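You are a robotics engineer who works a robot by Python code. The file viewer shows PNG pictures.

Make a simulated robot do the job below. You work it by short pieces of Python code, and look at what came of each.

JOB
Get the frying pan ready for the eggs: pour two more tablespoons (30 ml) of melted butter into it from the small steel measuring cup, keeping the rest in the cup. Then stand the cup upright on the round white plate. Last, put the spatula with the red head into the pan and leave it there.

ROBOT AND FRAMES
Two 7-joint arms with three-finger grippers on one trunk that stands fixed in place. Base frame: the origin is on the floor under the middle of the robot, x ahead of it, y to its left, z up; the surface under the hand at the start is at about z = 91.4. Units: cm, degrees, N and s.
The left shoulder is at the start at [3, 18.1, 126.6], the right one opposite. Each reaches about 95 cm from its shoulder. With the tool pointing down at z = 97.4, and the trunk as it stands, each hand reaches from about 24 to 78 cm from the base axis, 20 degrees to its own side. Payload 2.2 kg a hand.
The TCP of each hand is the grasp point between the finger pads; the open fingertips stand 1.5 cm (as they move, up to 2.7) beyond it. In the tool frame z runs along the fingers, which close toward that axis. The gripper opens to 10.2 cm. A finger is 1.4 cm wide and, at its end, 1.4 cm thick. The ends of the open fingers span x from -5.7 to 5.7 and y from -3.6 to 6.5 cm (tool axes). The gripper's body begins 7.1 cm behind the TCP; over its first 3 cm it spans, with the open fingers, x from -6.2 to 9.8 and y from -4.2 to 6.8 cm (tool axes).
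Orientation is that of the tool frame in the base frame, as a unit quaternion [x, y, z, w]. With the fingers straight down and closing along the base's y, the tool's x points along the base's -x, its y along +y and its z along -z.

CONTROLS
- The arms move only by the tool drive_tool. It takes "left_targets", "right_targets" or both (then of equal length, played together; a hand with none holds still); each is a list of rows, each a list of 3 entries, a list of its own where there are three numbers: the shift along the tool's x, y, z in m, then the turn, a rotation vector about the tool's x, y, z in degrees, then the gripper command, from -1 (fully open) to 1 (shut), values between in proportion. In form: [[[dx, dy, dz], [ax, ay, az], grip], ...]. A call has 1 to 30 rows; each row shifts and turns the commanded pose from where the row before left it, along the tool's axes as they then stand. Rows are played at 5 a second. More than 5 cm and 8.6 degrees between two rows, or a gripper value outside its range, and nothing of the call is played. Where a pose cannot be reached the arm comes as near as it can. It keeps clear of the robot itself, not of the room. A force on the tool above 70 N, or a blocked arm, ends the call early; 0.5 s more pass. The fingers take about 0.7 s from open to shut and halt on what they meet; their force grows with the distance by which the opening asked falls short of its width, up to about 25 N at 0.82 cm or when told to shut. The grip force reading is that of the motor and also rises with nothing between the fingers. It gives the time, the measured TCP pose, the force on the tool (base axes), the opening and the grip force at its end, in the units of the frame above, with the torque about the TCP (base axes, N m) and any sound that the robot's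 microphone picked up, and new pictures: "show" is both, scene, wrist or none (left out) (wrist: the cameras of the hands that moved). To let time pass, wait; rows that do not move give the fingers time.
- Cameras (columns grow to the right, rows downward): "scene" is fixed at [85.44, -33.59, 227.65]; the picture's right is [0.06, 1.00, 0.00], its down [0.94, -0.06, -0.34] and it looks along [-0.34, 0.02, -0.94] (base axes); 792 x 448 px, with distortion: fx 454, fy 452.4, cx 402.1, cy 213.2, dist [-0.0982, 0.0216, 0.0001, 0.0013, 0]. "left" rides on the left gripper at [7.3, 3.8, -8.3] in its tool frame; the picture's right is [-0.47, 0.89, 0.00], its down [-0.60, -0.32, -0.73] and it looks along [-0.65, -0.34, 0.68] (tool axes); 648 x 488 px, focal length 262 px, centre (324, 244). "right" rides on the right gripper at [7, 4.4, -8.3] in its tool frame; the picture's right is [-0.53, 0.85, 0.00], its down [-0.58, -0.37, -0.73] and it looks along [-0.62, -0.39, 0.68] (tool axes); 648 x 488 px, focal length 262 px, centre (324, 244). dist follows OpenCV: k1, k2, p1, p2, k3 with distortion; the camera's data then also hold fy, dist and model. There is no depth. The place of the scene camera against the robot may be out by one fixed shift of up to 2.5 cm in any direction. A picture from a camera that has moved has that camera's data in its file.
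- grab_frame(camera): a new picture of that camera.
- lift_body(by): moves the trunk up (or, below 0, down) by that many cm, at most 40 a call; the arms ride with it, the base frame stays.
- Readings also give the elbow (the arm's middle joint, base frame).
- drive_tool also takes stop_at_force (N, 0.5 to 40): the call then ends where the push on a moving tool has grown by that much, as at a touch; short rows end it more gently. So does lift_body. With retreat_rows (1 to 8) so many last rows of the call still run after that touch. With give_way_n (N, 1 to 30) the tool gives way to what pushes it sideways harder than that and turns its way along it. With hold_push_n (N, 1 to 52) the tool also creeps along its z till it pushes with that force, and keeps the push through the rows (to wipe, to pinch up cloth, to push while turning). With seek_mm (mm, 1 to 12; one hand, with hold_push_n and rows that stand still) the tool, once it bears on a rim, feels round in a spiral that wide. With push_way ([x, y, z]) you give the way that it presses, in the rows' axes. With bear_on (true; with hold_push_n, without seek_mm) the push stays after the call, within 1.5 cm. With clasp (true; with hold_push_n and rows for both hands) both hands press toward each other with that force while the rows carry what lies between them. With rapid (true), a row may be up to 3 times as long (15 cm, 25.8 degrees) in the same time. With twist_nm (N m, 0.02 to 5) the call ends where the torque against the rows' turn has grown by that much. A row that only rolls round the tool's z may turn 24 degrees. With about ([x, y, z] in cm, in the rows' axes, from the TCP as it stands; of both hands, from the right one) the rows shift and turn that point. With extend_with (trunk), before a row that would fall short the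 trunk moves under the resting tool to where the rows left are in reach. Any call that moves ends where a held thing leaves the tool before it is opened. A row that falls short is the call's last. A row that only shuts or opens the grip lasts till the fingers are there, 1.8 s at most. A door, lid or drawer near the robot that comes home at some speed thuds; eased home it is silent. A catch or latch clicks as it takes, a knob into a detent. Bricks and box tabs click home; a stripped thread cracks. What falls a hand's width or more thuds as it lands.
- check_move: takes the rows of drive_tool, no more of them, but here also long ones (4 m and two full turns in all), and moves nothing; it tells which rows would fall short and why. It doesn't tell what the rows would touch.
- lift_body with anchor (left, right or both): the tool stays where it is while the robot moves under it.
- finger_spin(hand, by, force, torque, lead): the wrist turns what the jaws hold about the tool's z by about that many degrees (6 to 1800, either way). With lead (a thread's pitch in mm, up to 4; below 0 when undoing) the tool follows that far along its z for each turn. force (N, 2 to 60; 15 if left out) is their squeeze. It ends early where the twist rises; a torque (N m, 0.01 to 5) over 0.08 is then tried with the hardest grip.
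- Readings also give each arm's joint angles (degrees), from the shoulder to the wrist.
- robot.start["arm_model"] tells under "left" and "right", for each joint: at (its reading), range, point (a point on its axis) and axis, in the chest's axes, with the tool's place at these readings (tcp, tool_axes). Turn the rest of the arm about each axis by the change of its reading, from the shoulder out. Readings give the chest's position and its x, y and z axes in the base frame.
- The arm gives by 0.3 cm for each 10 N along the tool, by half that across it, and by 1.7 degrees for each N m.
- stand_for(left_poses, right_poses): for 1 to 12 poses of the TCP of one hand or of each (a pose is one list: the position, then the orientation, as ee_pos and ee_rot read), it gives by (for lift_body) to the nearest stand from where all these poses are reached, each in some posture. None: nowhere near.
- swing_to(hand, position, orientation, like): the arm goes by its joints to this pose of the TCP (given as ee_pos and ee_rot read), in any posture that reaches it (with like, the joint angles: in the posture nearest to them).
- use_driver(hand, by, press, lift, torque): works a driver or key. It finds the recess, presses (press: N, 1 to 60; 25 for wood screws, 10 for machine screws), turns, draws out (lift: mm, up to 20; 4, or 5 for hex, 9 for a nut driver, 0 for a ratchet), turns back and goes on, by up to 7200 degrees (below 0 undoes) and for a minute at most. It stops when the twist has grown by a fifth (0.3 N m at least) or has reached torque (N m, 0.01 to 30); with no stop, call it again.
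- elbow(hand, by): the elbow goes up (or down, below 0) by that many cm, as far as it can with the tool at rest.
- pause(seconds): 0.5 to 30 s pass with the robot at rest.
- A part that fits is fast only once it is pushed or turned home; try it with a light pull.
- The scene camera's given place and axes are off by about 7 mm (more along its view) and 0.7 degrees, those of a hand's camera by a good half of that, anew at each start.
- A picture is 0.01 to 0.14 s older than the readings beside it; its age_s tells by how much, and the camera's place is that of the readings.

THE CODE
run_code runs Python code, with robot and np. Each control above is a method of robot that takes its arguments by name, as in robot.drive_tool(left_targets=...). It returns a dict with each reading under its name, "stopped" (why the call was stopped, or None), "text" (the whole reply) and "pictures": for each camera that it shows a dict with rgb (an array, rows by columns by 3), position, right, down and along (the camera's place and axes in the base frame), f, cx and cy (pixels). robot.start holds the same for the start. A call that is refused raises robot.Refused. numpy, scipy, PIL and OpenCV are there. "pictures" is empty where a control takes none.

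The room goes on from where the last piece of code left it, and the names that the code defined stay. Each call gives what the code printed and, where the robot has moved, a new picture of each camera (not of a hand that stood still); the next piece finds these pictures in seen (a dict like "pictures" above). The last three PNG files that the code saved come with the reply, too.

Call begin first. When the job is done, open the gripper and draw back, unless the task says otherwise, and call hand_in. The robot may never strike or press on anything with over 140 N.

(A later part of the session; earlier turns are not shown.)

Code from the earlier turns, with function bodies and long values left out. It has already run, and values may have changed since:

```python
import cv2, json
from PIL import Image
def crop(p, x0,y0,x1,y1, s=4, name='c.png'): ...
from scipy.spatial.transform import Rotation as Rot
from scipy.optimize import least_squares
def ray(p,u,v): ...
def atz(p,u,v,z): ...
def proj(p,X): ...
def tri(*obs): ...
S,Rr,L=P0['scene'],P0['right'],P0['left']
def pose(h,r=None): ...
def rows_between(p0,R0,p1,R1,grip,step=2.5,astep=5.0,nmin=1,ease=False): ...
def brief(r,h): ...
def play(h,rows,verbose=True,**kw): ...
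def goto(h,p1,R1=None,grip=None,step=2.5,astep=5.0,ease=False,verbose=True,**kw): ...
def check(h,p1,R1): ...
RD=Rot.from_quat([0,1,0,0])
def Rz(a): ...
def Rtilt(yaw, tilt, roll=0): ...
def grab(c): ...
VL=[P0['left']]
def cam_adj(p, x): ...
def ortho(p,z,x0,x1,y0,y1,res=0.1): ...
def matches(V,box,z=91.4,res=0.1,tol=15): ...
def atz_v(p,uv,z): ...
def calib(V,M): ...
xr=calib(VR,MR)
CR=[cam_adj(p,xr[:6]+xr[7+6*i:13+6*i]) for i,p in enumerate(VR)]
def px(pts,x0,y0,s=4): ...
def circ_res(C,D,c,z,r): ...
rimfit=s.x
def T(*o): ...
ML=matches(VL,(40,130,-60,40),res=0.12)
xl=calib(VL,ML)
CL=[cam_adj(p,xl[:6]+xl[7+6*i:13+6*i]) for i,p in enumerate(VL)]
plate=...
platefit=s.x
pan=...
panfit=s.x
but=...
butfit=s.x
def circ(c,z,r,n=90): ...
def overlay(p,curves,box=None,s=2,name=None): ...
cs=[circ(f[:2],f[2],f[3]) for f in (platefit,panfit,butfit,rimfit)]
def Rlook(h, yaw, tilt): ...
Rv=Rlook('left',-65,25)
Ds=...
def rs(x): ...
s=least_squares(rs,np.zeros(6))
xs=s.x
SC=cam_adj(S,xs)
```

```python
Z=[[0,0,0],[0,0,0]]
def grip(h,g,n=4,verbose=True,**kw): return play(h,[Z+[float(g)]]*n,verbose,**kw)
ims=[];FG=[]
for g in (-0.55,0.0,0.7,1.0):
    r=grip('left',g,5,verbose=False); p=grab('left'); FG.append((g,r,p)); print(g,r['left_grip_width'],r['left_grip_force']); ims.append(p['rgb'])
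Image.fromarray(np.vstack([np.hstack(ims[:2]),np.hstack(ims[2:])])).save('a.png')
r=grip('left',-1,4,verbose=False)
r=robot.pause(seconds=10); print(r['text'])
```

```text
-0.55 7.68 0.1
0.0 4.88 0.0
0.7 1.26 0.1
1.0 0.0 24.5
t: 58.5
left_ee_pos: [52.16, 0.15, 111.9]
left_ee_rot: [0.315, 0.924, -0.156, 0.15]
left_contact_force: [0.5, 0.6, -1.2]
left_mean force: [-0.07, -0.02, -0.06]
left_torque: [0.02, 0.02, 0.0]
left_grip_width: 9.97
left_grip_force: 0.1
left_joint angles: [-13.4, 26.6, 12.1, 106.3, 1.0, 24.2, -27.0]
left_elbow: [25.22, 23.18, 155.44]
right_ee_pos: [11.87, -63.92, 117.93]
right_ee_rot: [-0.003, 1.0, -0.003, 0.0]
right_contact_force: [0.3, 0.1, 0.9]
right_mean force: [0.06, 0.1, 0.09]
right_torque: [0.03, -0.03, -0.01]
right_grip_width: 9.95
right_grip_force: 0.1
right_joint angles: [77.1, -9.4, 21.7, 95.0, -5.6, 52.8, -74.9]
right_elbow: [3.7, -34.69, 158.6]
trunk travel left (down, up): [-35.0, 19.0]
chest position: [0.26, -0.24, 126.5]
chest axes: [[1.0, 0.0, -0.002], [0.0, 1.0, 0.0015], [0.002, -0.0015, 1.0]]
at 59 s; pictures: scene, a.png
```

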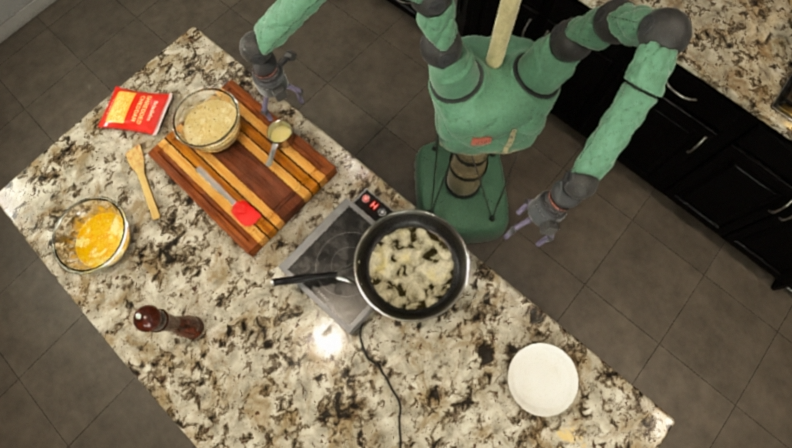

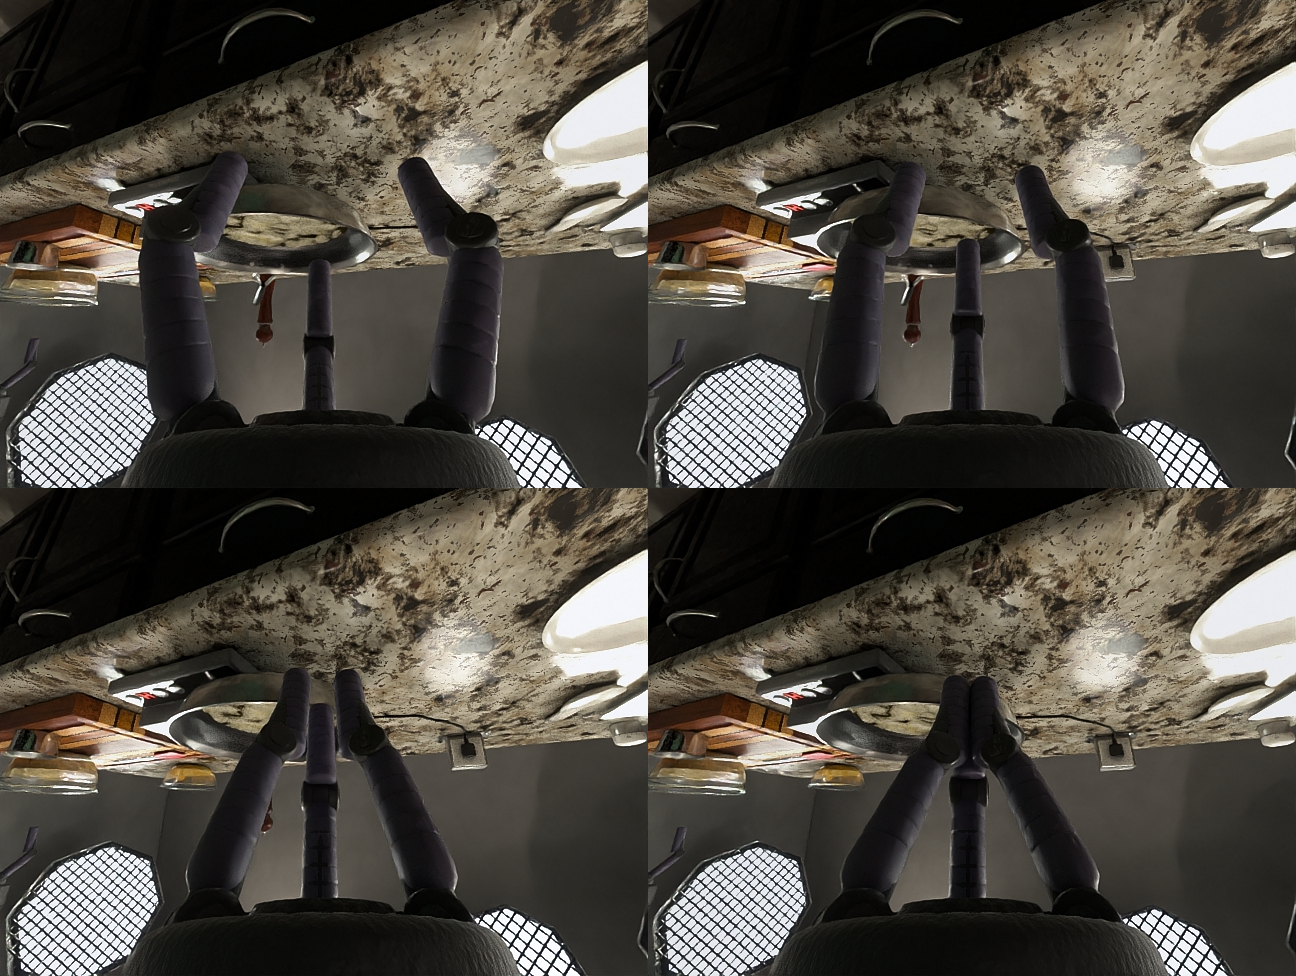

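```python
Rg=Rz(-44)*RD
cup=rimfit[:2].copy()
r=goto('right',[*cup,112],Rg)
r=goto('right',[*cup,105],Rg,step=1.5)
p=grab('right'); pc=cam_adj(p,xr[:6])
overlay(pc,[circ(cup,rimfit[2],rimfit[3]),circ(cup,98.55,3.61)],(180,80,480,340),4,'a.png');
```

```text
right t 60.8 pos [12.47, -68.72, 111.97] rot [0.375, 0.927, 0.004, -0.002] F [-0.6, -0.2, 1.1] T [0.03, -0.02, 0.0] w 9.95 gf 0.0 J [78.5, 1.5, 23.0, 86.6, -4.8, 49.5, -32.0] stop None
right t 62.3 pos [12.25, -68.68, 105.02] rot [0.374, 0.928, -0.001, 0.001] F [-0.6, 0.2, 0.2] T [0.0, 0.01, 0.02] w 9.95 gf 0.0 J [79.2, 6.3, 26.6, 86.2, -5.5, 41.0, -31.8] stop None
at 62 s; pictures: scene, right, a.png
```

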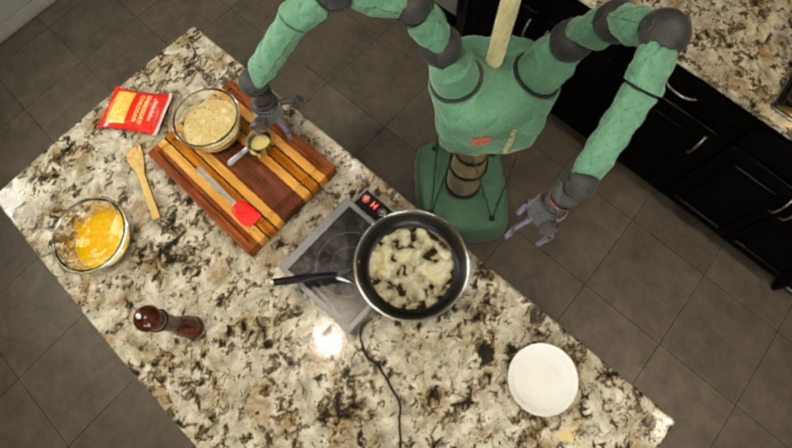

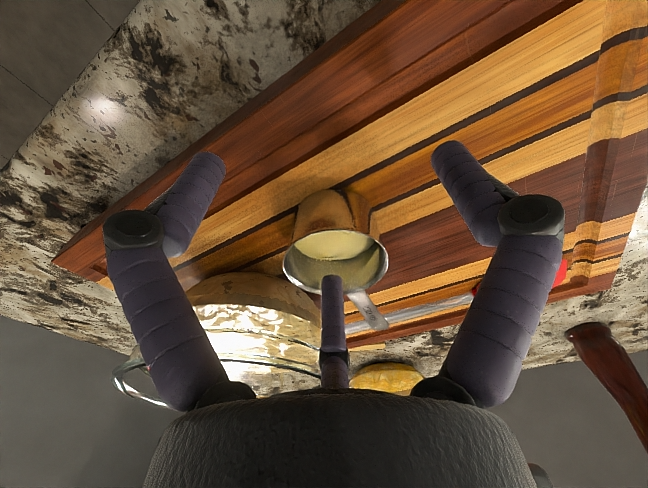

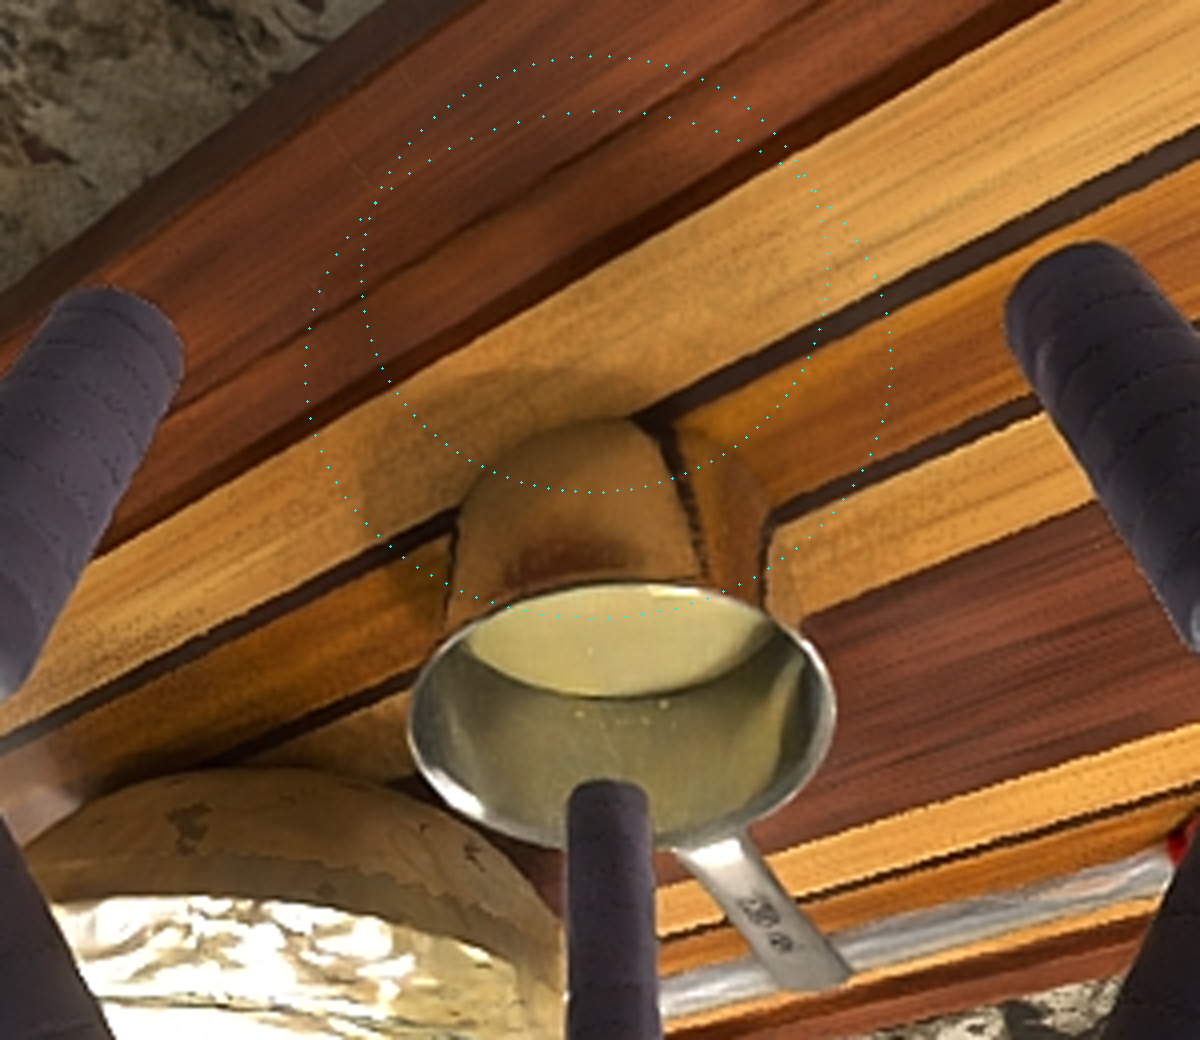

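```python
V2=[pc]
print(r['text'])
r=goto('right',[*cup,113],Rg); V2.append(cam_adj(grab('right'),xr[:6]))
r=goto('right',[17,-72,113],Rz(-20)*RD); V2.append(cam_adj(grab('right'),xr[:6]))
crop(V2[1],180,60,460,320,4,'a.png');crop(V2[2],180,60,460,320,4,'b.png')
crop(grab('scene'),130,60,360,270,5,'c.png')
```

```text
t: 62.3
left_ee_pos: [52.16, 0.16, 111.9]
left_ee_rot: [0.315, 0.924, -0.156, 0.15]
left_contact_force: [0.6, 0.4, -0.9]
left_torque: [0.01, 0.02, -0.01]
left_grip_width: 9.97
left_grip_force: 0.1
left_joint angles: [-13.3, 26.6, 12.1, 106.3, 1.1, 24.2, -27.1]
left_elbow: [25.22, 23.18, 155.44]
right_ee_pos: [12.25, -68.68, 105.02]
right_ee_rot: [0.374, 0.928, -0.001, 0.001]
right_contact_force: [-0.6, 0.2, 0.2]
right_torque: [0.0, 0.01, 0.02]
right_grip_width: 9.95
right_grip_force: 0.0
right_joint angles: [79.2, 6.3, 26.6, 86.2, -5.5, 41.0, -31.8]
right_elbow: [5.99, -43.28, 151.66]
right joints allow a turn about the tool's z of: [200.0, -140.0]
trunk travel left (down, up): [-35.0, 19.0]
chest position: [0.22, -0.21, 126.41]
chest axes: [[1.0, 0.0, -0.0021], [0.0, 1.0, 0.0018], [0.0021, -0.0018, 1.0]]
right t 65.6 pos [12.05, -68.42, 113.1] rot [0.374, 0.928, -0.001, 0.001] F [0.2, -0.2, 1.7] T [0.01, -0.01, -0.03] w 9.95 gf 0.3 J [78.6, 0.1, 22.7, 87.3, -5.0, 50.1, -32.2] stop None
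right t 67.3 pos [17.1, -72.03, 113.15] rot [0.175, 0.985, -0.002, 0.0] F [-0.2, -0.4, 0.9] T [0.02, -0.01, -0.01] w 9.95 gf 0.1 J [73.7, 8.3, 19.5, 78.2, -6.8, 54.6, -50.6] stop None
at 67 s; pictures: scene, right, a.png, b.png, c.png
```

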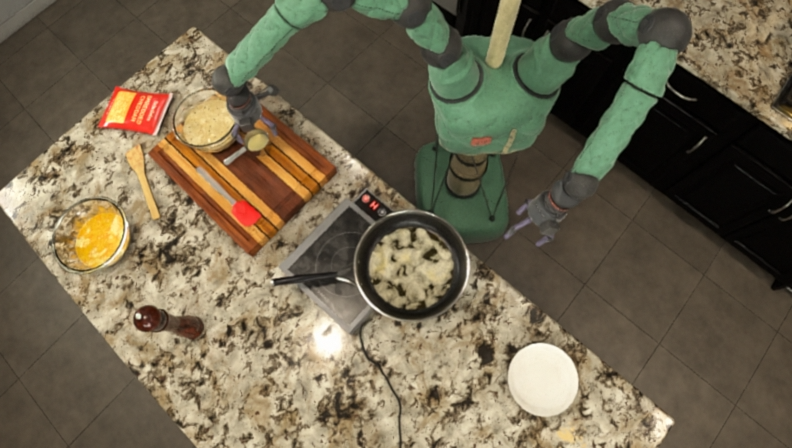

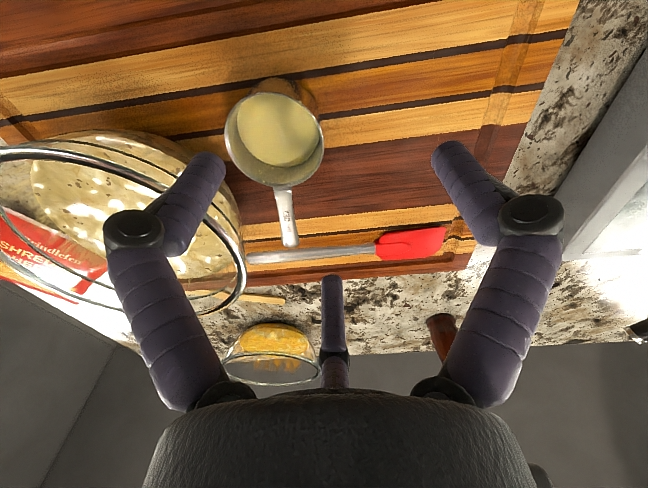

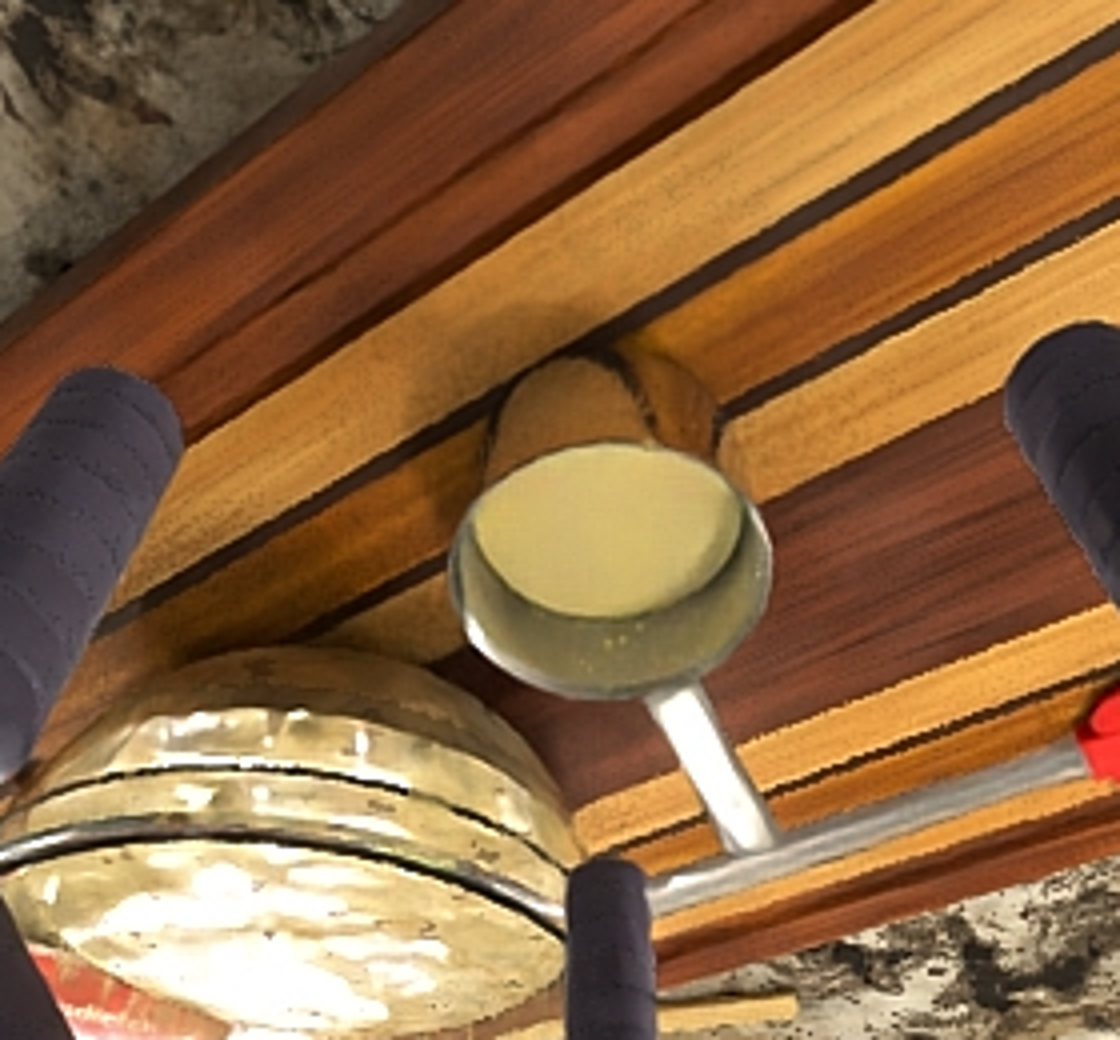

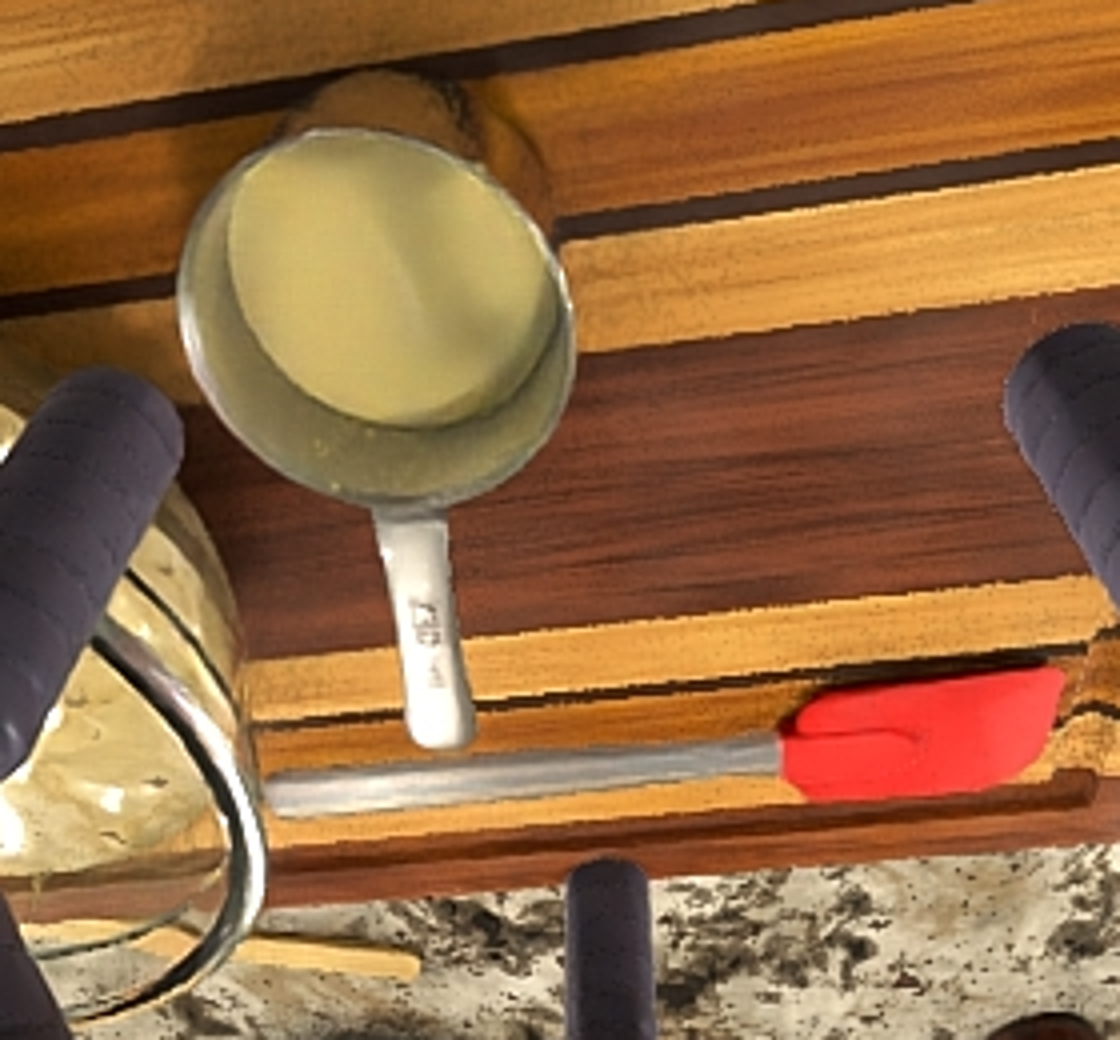

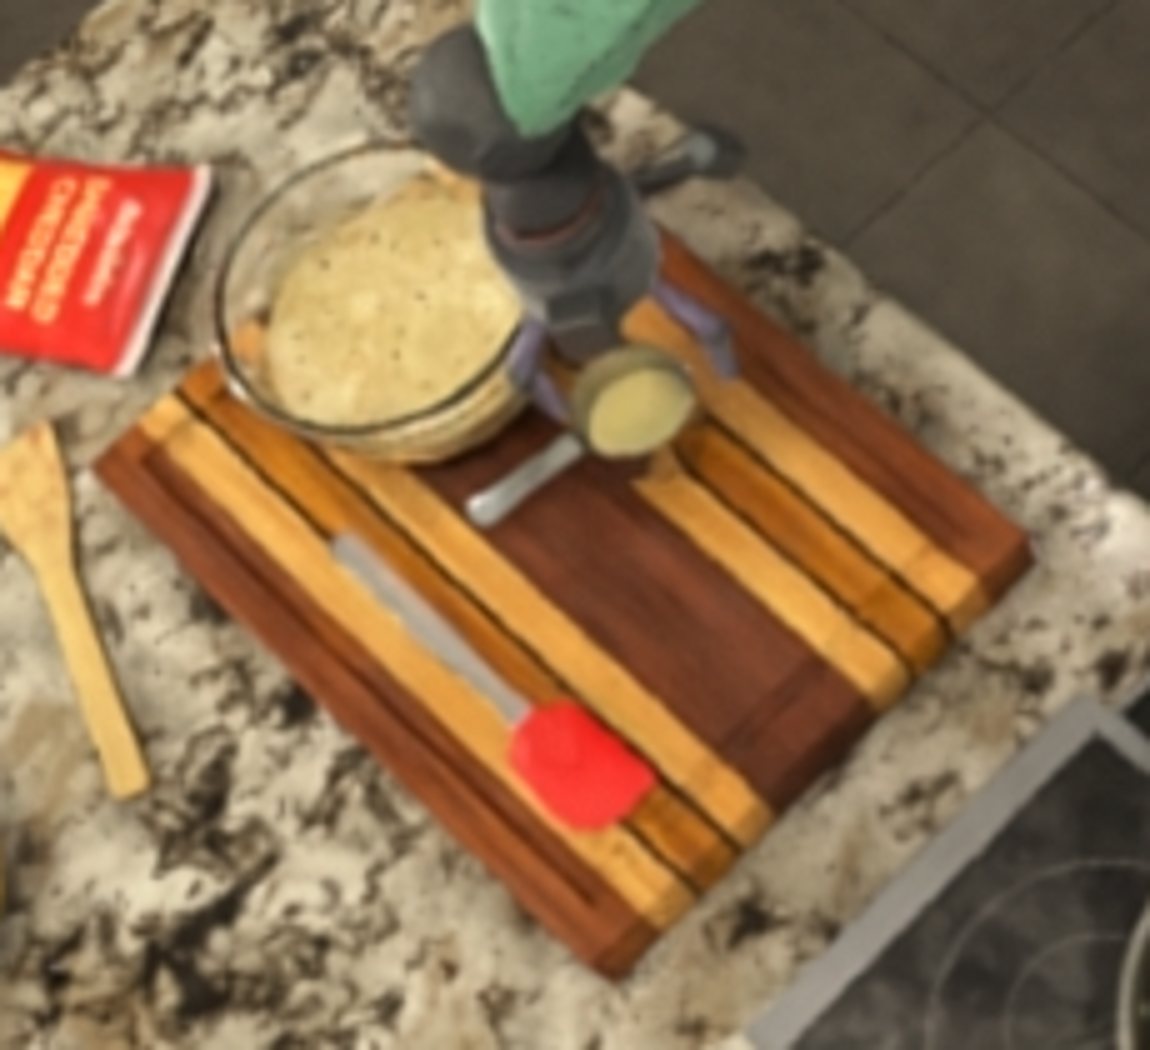

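```python
rim2={0:px([(407,722),(450,635),(540,591),(640,581),(740,598),(810,645),(837,715),(800,790),(500,825),(435,780)],180,80),
1:px([(447,570),(480,492),(550,450),(620,440),(700,458),(755,505),(774,570),(745,645),(600,700),(520,682),(465,635)],180,60),
2:px([(177,290),(220,183),(335,127),(440,147),(530,220),(578,335),(545,440),(480,492),(300,484),(210,400)],180,60)}
liq2={0:px([(470,648),(520,682),(610,697),(700,685),(760,655)],180,80),
1:px([(478,530),(520,592),(600,618),(680,600),(735,545)],180,60),
2:px([(228,250),(255,335),(320,400),(410,429),(490,405),(550,335)],180,60)}
base2={0:px([(480,478),(540,435),(620,418),(700,433),(760,475)],180,80),1:px([(520,375),(560,350),(620,340),(680,358)],180,60),2:px([(330,82),(385,68),(450,80),(520,130)],180,60)}
s=least_squares(lambda x:circ_res(V2,rim2,x[:2],x[2],x[3]),[17,-74,101.4,3.9]); print('rim',s.x,np.std(s.fun)); rimfit2=s.x
s=least_squares(lambda x:circ_res(V2,liq2,rimfit2[:2],x[0],x[1]),[98.5,3.6]); print('liq',s.x,np.std(s.fun))
s=least_squares(lambda x:circ_res(V2,base2,rimfit2[:2],x[0],x[1]),[96,3.4]); print('base',s.x,np.std(s.fun))
tip=tri((V2[0],*px([(818,987)],180,80)[0]),(V2[1],*px([(753,853)],180,60)[0]),(V2[2],*px([(440,750)],180,60)[0])); print(tip)
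d=tip[0][:2]-rimfit2[:2]; hh=np.degrees(np.arctan2(d[1],d[0])); print('handle heading',hh,np.linalg.norm(d))
bowl={0:px([(215,300),(290,190),(410,141),(510,185),(550,265),(500,385),(370,440),(255,405)],130,60,5),
1:px([(0,845),(200,820),(400,845),(550,905)],180,60),2:px([(110,625),(210,720),(268,850),(230,965),(120,1020)],180,60)}
s=least_squares(lambda x:circ_res([SC,V2[1],V2[2]],bowl,x[:2],x[2],x[3]),[9,-90,106,10.5]); print('bowl',s.x,np.std(s.fun)); bowlfit=s.x
print('dist',np.linalg.norm(bowlfit[:2]-rimfit2[:2])-bowlfit[3], np.degrees(np.arctan2(*(bowlfit[:2]-rimfit2[:2])[::-1])))
```

```text
rim [ 14.87 -76.61 100.36   4.24] 0.8657552169661588
liq [96.21  4.19] 2.0781629345038666
base [94.74  3.75] 0.6965400982697372
(array([ 22.81, -86.46, 100.54]), [0.49, 0.27, 0.22])
handle heading -51.11071559940516 12.652311475081335
bowl [  8.56 -90.8  106.9   10.75] 1.0511325368745519
dist 4.7759867096888 -113.96332297846293
at 67 s; pictures: none, as the robot has not moved
```

```python
rim2b={k:rim2[k] for k in (1,2)}; liq2b={k:liq2[k] for k in (1,2)}; base2b={k:base2[k] for k in (1,2)}
s=least_squares(lambda x:circ_res(V2,rim2b,x[:2],x[2],x[3]),[17,-74,101.4,3.9]); print('rim',s.x,np.std(s.fun)); rimfit2=s.x
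s=least_squares(lambda x:circ_res(V2,liq2b,rimfit2[:2],x[0],x[1]),[98.5,3.6]); print('liq',s.x,np.std(s.fun))
s=least_squares(lambda x:circ_res(V2,base2b,rimfit2[:2],x[0],x[1]),[96,3.4]); print('base',s.x,np.std(s.fun))
tip=tri((V2[1],*px([(753,853)],180,60)[0]),(V2[2],*px([(440,750)],180,60)[0])); print(tip)
d=tip[0][:2]-rimfit2[:2]; hh=np.degrees(np.arctan2(d[1],d[0])); print('handle heading',hh,np.linalg.norm(d))
print('dist',np.linalg.norm(bowlfit[:2]-rimfit2[:2])-bowlfit[3], np.degrees(np.arctan2(*(bowlfit[:2]-rimfit2[:2])[::-1])))
pc=cam_adj(grab('right'),xr[:6])
overlay(pc,[circ(rimfit2,rimfit2[2],rimfit2[3]),circ(bowlfit,bowlfit[2],bowlfit[3],200)],None,2,'a.png');
```

```text
rim [ 14.8  -76.34 100.8    4.11] 0.41361214534738056
liq [97.86  3.68] 0.47437407176744006
base [94.95  3.54] 0.4654459342574252
(array([ 22.64, -86.67, 100.46]), [0.03, 0.03])
handle heading -52.82733101080046 12.973890408116326
dist 5.0017583279518085 -113.34928455990752
at 67 s; pictures: a.png
```

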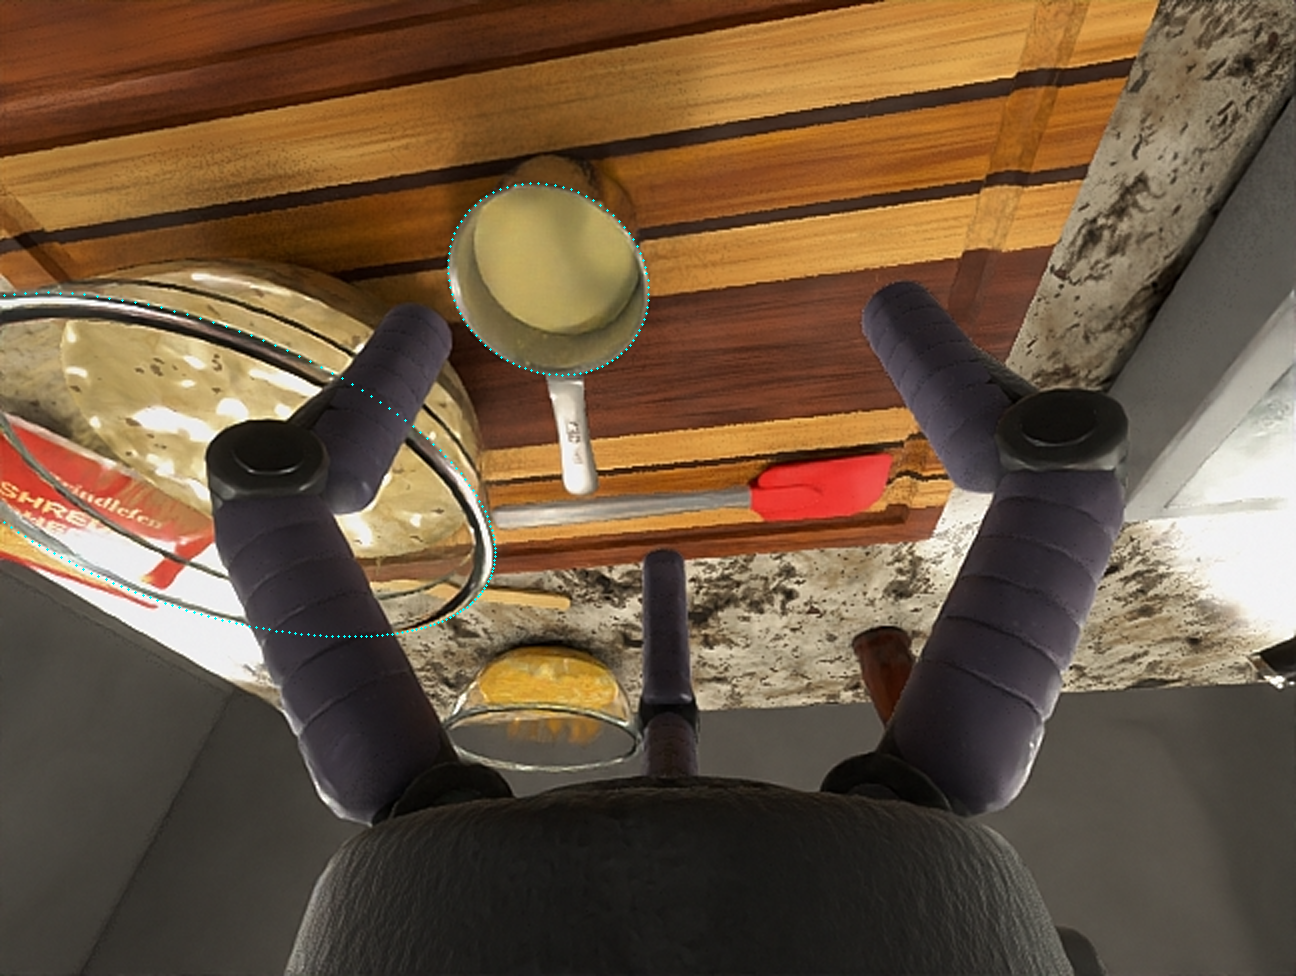

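```python
V3=[]
r=goto('right',[16,-78,113],Rz(-75)*RD); V3.append(grab('right'))
r=goto('right',[19,-78,113],Rz(-125)*RD); V3.append(grab('right'))
crop(V3[0],180,60,460,320,4,'a.png');crop(V3[1],180,60,460,320,4,'b.png')
C3=[cam_adj(p,xr[:6]) for p in V3]
Image.fromarray(np.vstack([overlay(c,[circ(rimfit2,rimfit2[2],rimfit2[3]),circ(bowlfit,bowlfit[2],bowlfit[3],200)],(0,40,648,400),2) for c in C3])).save('c.png')
```

```text
right t 70.0 pos [15.86, -78.03, 112.87] rot [0.611, 0.792, 0.003, -0.002] F [-0.4, 0.0, 0.8] T [0.0, -0.03, 0.03] w 9.95 gf 0.1 J [76.6, 19.0, 15.1, 65.0, -5.0, 61.7, 0.4] stop None
right t 72.4 pos [19.04, -78.14, 112.89] rot [0.886, 0.464, 0.0, 0.001] F [1.0, -0.6, 0.8] T [0.03, 0.0, -0.03] w 9.95 gf 0.0 J [73.4, 20.0, 15.1, 63.2, -6.2, 62.3, 53.2] stop None
at 72 s; pictures: scene, right, a.png, b.png, c.png
```

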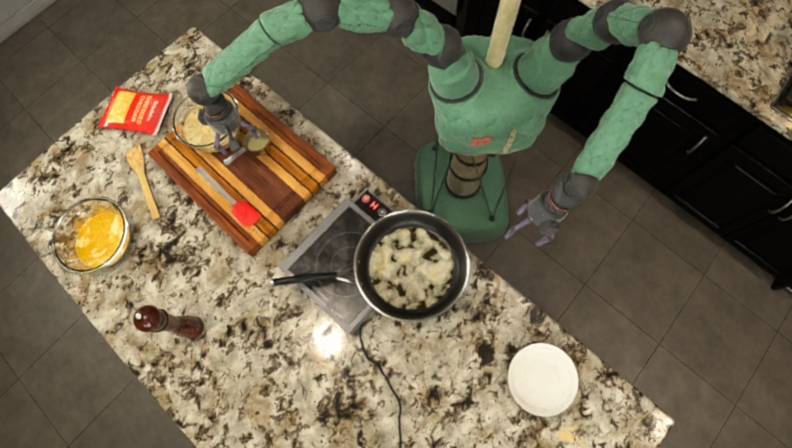

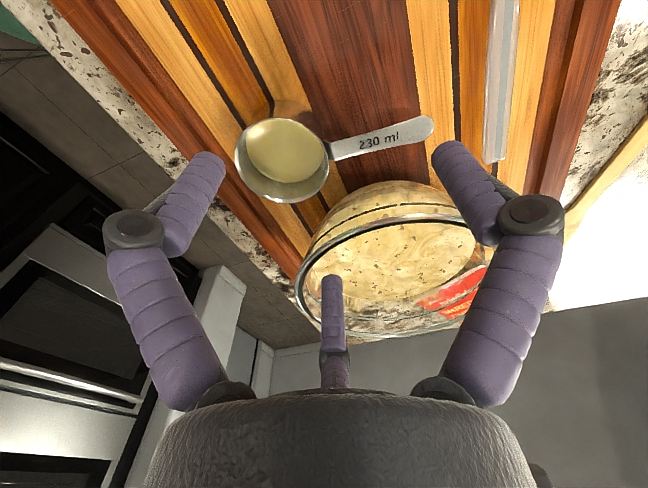

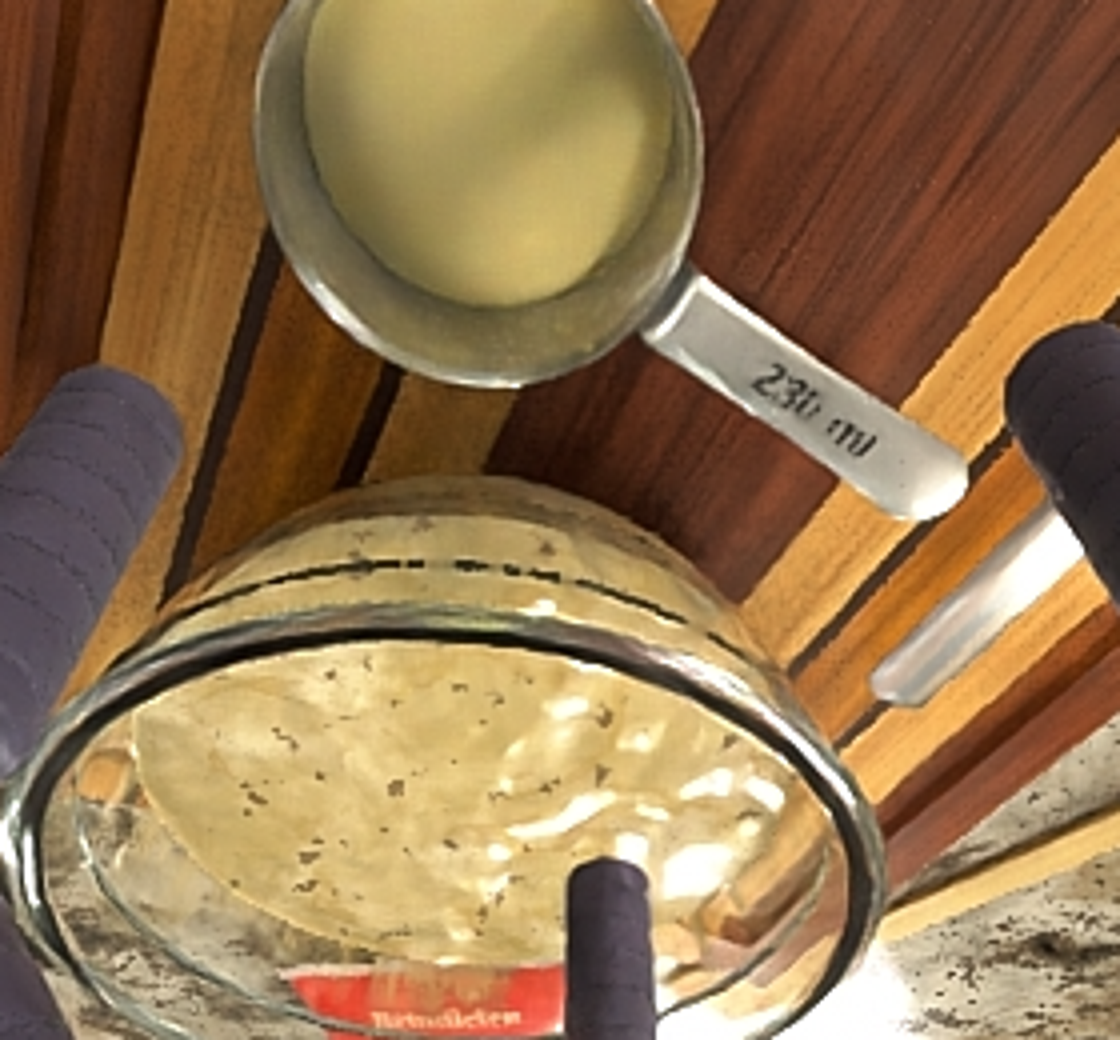

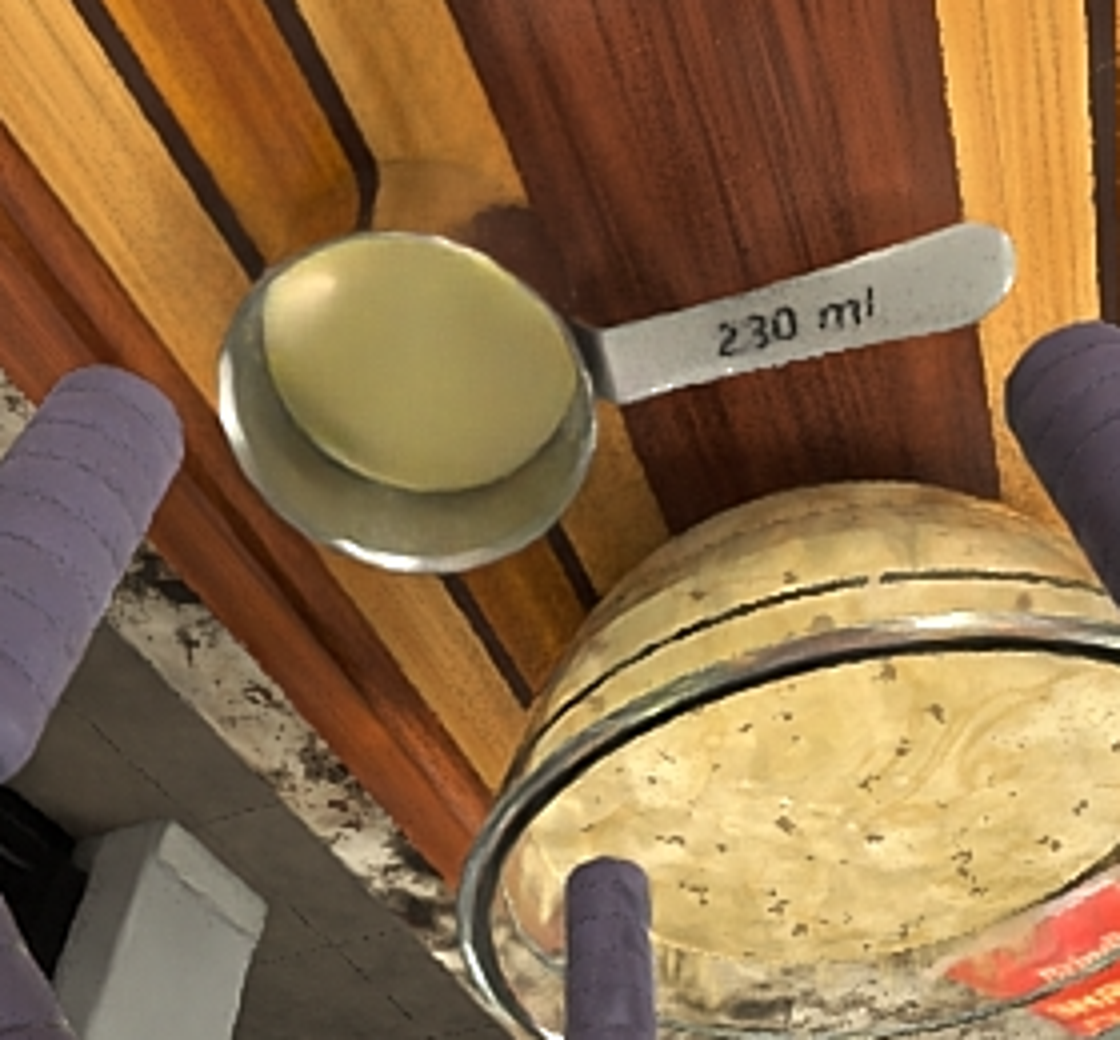

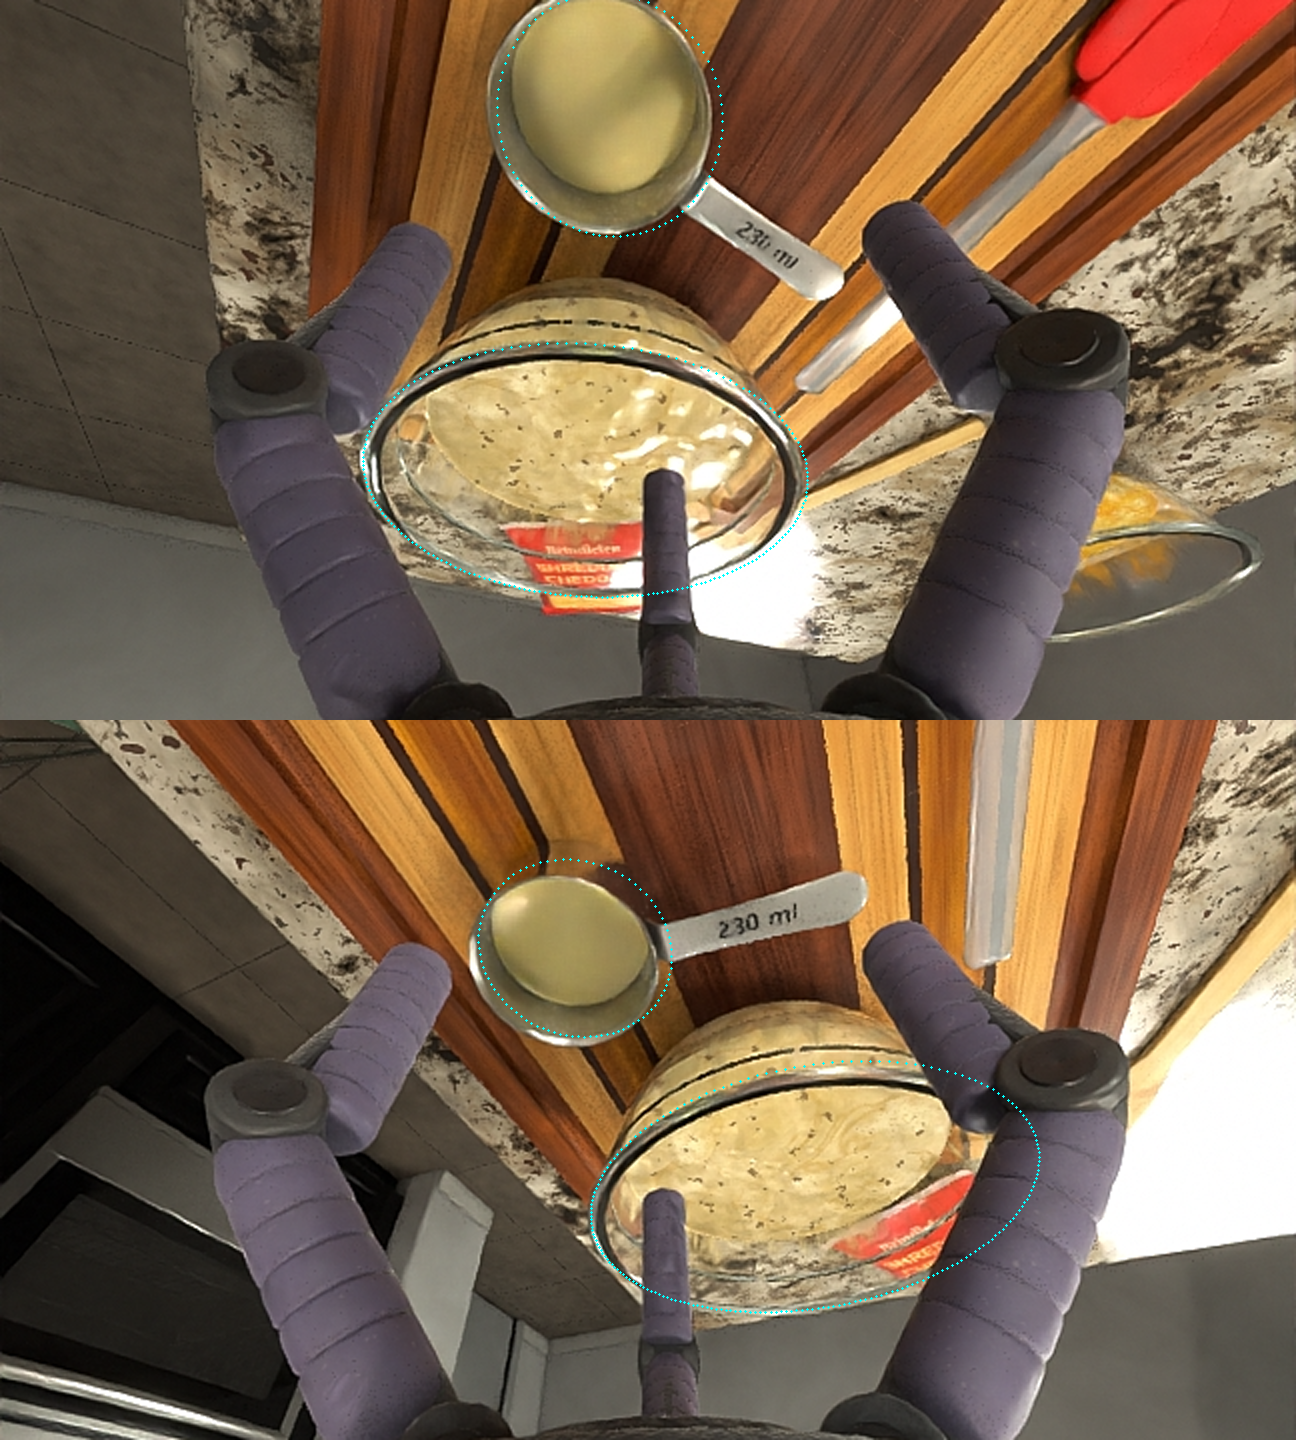

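```python
CC=[V2[1],V2[2],C3[0],C3[1],SC]
rimD={0:rim2[1],1:rim2[2],2:px([(253,120),(275,250),(350,340),(480,388),(600,355),(685,255),(705,150),(680,40),(275,15)],180,60),
3:px([(217,390),(250,285),(380,230),(490,258),(570,335),(596,425),(550,528),(420,574),(300,535),(240,465)],180,60)}
liqD={0:liq2[1],1:liq2[2],2:px([(304,90),(335,200),(410,283),(500,307),(580,280),(645,200)],180,60),3:px([(265,330),(290,415),(355,473),(440,492),(520,465),(572,400)],180,60)}
s=least_squares(lambda x:circ_res(CC,rimD,x[:2],x[2],x[3]),[15,-76,101.4,3.9]); print('rim',s.x,np.std(s.fun)); rimfit2=s.x
s=least_squares(lambda x:circ_res(CC,liqD,rimfit2[:2],x[0],x[1]),[98.5,3.6]); print('liq',s.x,np.std(s.fun))
tip=tri((CC[0],*px([(753,853)],180,60)[0]),(CC[1],*px([(440,750)],180,60)[0]),(CC[2],*px([(962,503)],180,60)[0]),(CC[3],*px([(1017,265)],180,60)[0])); print(tip)
d=tip[0][:2]-rimfit2[:2]; hh=np.degrees(np.arctan2(d[1],d[0])); print('handle heading',hh,np.linalg.norm(d))
bowlD={4:bowl[0],0:bowl[1],1:bowl[2],2:px([(60,715),(200,638),(420,603),(650,638),(810,745),(886,880),(830,1000),(0,850)],180,60),3:px([(457,930),(500,800),(650,690),(850,628),(1050,615)],180,60)}
s=least_squares(lambda x:circ_res(CC,bowlD,x[:2],x[2],x[3]),[9,-90,106,10.5]); print('bowl',s.x,np.std(s.fun)); bowlfit=s.x
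db=bowlfit[:2]-rimfit2[:2]; print('dist',np.linalg.norm(db)-bowlfit[3], np.degrees(np.arctan2(db[1],db[0])))
def finger_spheres(w,tipz=None):
    rho=w/2; tz=tipz or np.interp(w,[0,2,5,8,10],[2.5,2.65,2.65,2.15,1.5])
    o=[]
    for a in (90,210,330):
        e=np.array([np.cos(np.radians(a)),np.sin(np.radians(a)),0])
        for z in np.linspace(tz-0.6,tz-4.2,7): o.append([*(e*(rho+0.7)+[0,0,z]),0.8])
        k=e*(rho+1.0)+[0,0,tz-4.0]; o.append([*k,0.95]); b=e*3.2+[0,0,-7.2]
        for t in np.linspace(0,1,6): o.append([*(k+(b-k)*t),0.9])
    return np.array(o)
def body_spheres():
    o=[]
    for z in (-8.1,-10,-13):
        for a in range(0,360,20): o.append([3.3*np.cos(np.radians(a)),3.3*np.sin(np.radians(a)),z,1.0])
    o+= [[7.3,4.4,-9.3,2.4],[-4,2.3,-9.5,2.2]]
    return np.array(o)
def d_bowl(W,rad):
    dr=np.linalg.norm(W[:,:2]-bowlfit[:2],axis=1)-bowlfit[3]; dz=W[:,2]-(bowlfit[2]+0.3)
    return (np.hypot(np.maximum(dr,0),np.maximum(dz,0))+np.minimum(np.maximum(dr,dz),0)-rad).min()
def d_cup(W,rad):
    dr=np.linalg.norm(W[:,:2]-rimfit2[:2],axis=1)-(3.97-0.07*np.clip(rimfit2[2]-W[:,2],0,6)); dz=W[:,2]-rimfit2[2]
    return (np.hypot(np.maximum(dr,0),np.maximum(dz,0))+np.minimum(np.maximum(dr,dz),0)-rad).min()
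def d_handle(W,rad):
    a=np.array([np.cos(np.radians(hh)),np.sin(np.radians(hh))]); q=W[:,:2]-rimfit2[:2]
    u=q@a; v=q@np.array([-a[1],a[0]])
    dd=np.stack([np.maximum(np.abs(u-8.3)-4.4,0),np.maximum(np.abs(v)-0.85,0),np.maximum(np.abs(W[:,2]-101.2)-0.15,0)],1)
    return (np.linalg.norm(dd,axis=1)-rad).min()
def clear(p,R,w):
    Sx=np.vstack([finger_spheres(w),body_spheres()]); o=[]
    for back in (0,1,2,3,4,5,6,8,10):
        W=p+R.apply(Sx[:,:3]-[0,0,back]); o.append([f(W,Sx[:,3]) for f in (d_bowl,d_cup,d_handle)])
    return np.min(o,0)
for tilt in (0,5,10,15):
    best=[]
    for psi in range(-180,180,2):
        if not (-125<psi<-20): continue
        for w in (9.2,9.6,10):
            for th in ((-113,) if tilt else (0,)):
                R=Rot.from_rotvec(np.radians(tilt)*np.array([np.sin(np.radians(th)),-np.cos(np.radians(th)),0]))*Rz(psi)*RD
                p=np.array([*rimfit2[:2],101.3])
                c=clear(p,R,w); best.append((c.min(),psi,w,c,R.apply([0,0,1])))
    best.sort(key=lambda b:-b[0]); print(tilt,best[:3])
```

```text
rim [ 14.62 -75.87 101.62   3.95] 0.9341883689624144
liq [98.86  3.51] 0.9262197190245821
(array([ 22.24, -85.73, 101.31]), [0.12, 0.08, 0.24, 0.12])
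handle heading -52.29545695784731 12.46283873996061
bowl [  8.5  -90.52 107.05  10.63] 1.078360550330301
dist 5.238518460717511 -112.65528968306967
0 [(np.float64(0.3310276072577747), -120, 9.2, array([0.33, 0.54, 0.36]), array([ 0.,  0., -1.])), (np.float64(0.3236978825402492), -44, 9.6, array([0.32, 0.74, 0.38]), array([ 0.,  0., -1.])), (np.float64(0.310048268414308), -44, 9.2, array([0.44, 0.54, 0.31]), array([ 0.,  0., -1.]))]
5 [(np.float64(0.4810239535935026), -46, 9.2, array([0.48, 0.52, 0.49]), array([-0.03, -0.08, -1.  ])), (np.float64(0.4382013814503314), -44, 10, array([0.44, 0.92, 0.47]), array([-0.03, -0.08, -1.  ])), (np.float64(0.41209510686593087), -120, 9.6, array([0.43, 0.72, 0.41]), array([-0.03, -0.08, -1.  ]))]
10 [(np.float64(0.44429006707244123), -44, 10, array([0.44, 0.86, 0.51]), array([-0.07, -0.16, -0.98])), (np.float64(0.43885467509670106), -46, 9.2, array([0.48, 0.44, 0.52]), array([-0.07, -0.16, -0.98])), (np.float64(0.42241037442792395), -44, 9.6, array([0.53, 0.65, 0.42]), array([-0.07, -0.16, -0.98]))]
15 [(np.float64(0.49094477784437585), -44, 9.6, array([0.53, 0.5 , 0.49]), array([-0.1 , -0.24, -0.97])), (np.float64(0.4509696079886456), -44, 10, array([0.45, 0.72, 0.55]), array([-0.1 , -0.24, -0.97])), (np.float64(0.3747548956852007), -46, 9.6, array([0.37, 0.51, 0.67]), array([-0.1 , -0.24, -0.97]))]
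at 72 s; pictures: none, as the robot has not moved
```

```python
Rg=Rz(-120)*RD; cup=rimfit2[:2].copy()
off=1.2*np.array([np.cos(np.radians(35)),np.sin(np.radians(35))])
r=goto('right',[*(cup+off),113],Rg,grip=-0.85)
r=goto('right',[*(cup+off),104.6],Rg,step=0.5,stop_at_force=3)
pA=grab('right'); pc=cam_adj(pA,xr[:6])
overlay(pc,[circ(cup,rimfit2[2],rimfit2[3]),circ(bowlfit,bowlfit[2],bowlfit[3],200)],(120,80,560,420),3,'a.png');
```

```text
right t 73.7 pos [15.43, -75.13, 112.98] rot [0.867, 0.499, 0.0, 0.0] F [-0.2, 0.5, 1.0] T [0.01, 0.0, 0.02] w 9.17 gf 0.1 J [76.2, 12.4, 18.5, 71.9, -5.5, 57.6, 46.0] stop None
right t 77.8 pos [15.71, -75.24, 104.8] rot [0.867, 0.499, -0.001, 0.0] F [0.1, 0.6, 0.5] T [0.0, 0.0, 0.0] w 9.17 gf 0.0 J [76.7, 18.0, 21.9, 71.2, -5.9, 49.4, 46.4] stop None
at 78 s; pictures: scene, right, a.png
```

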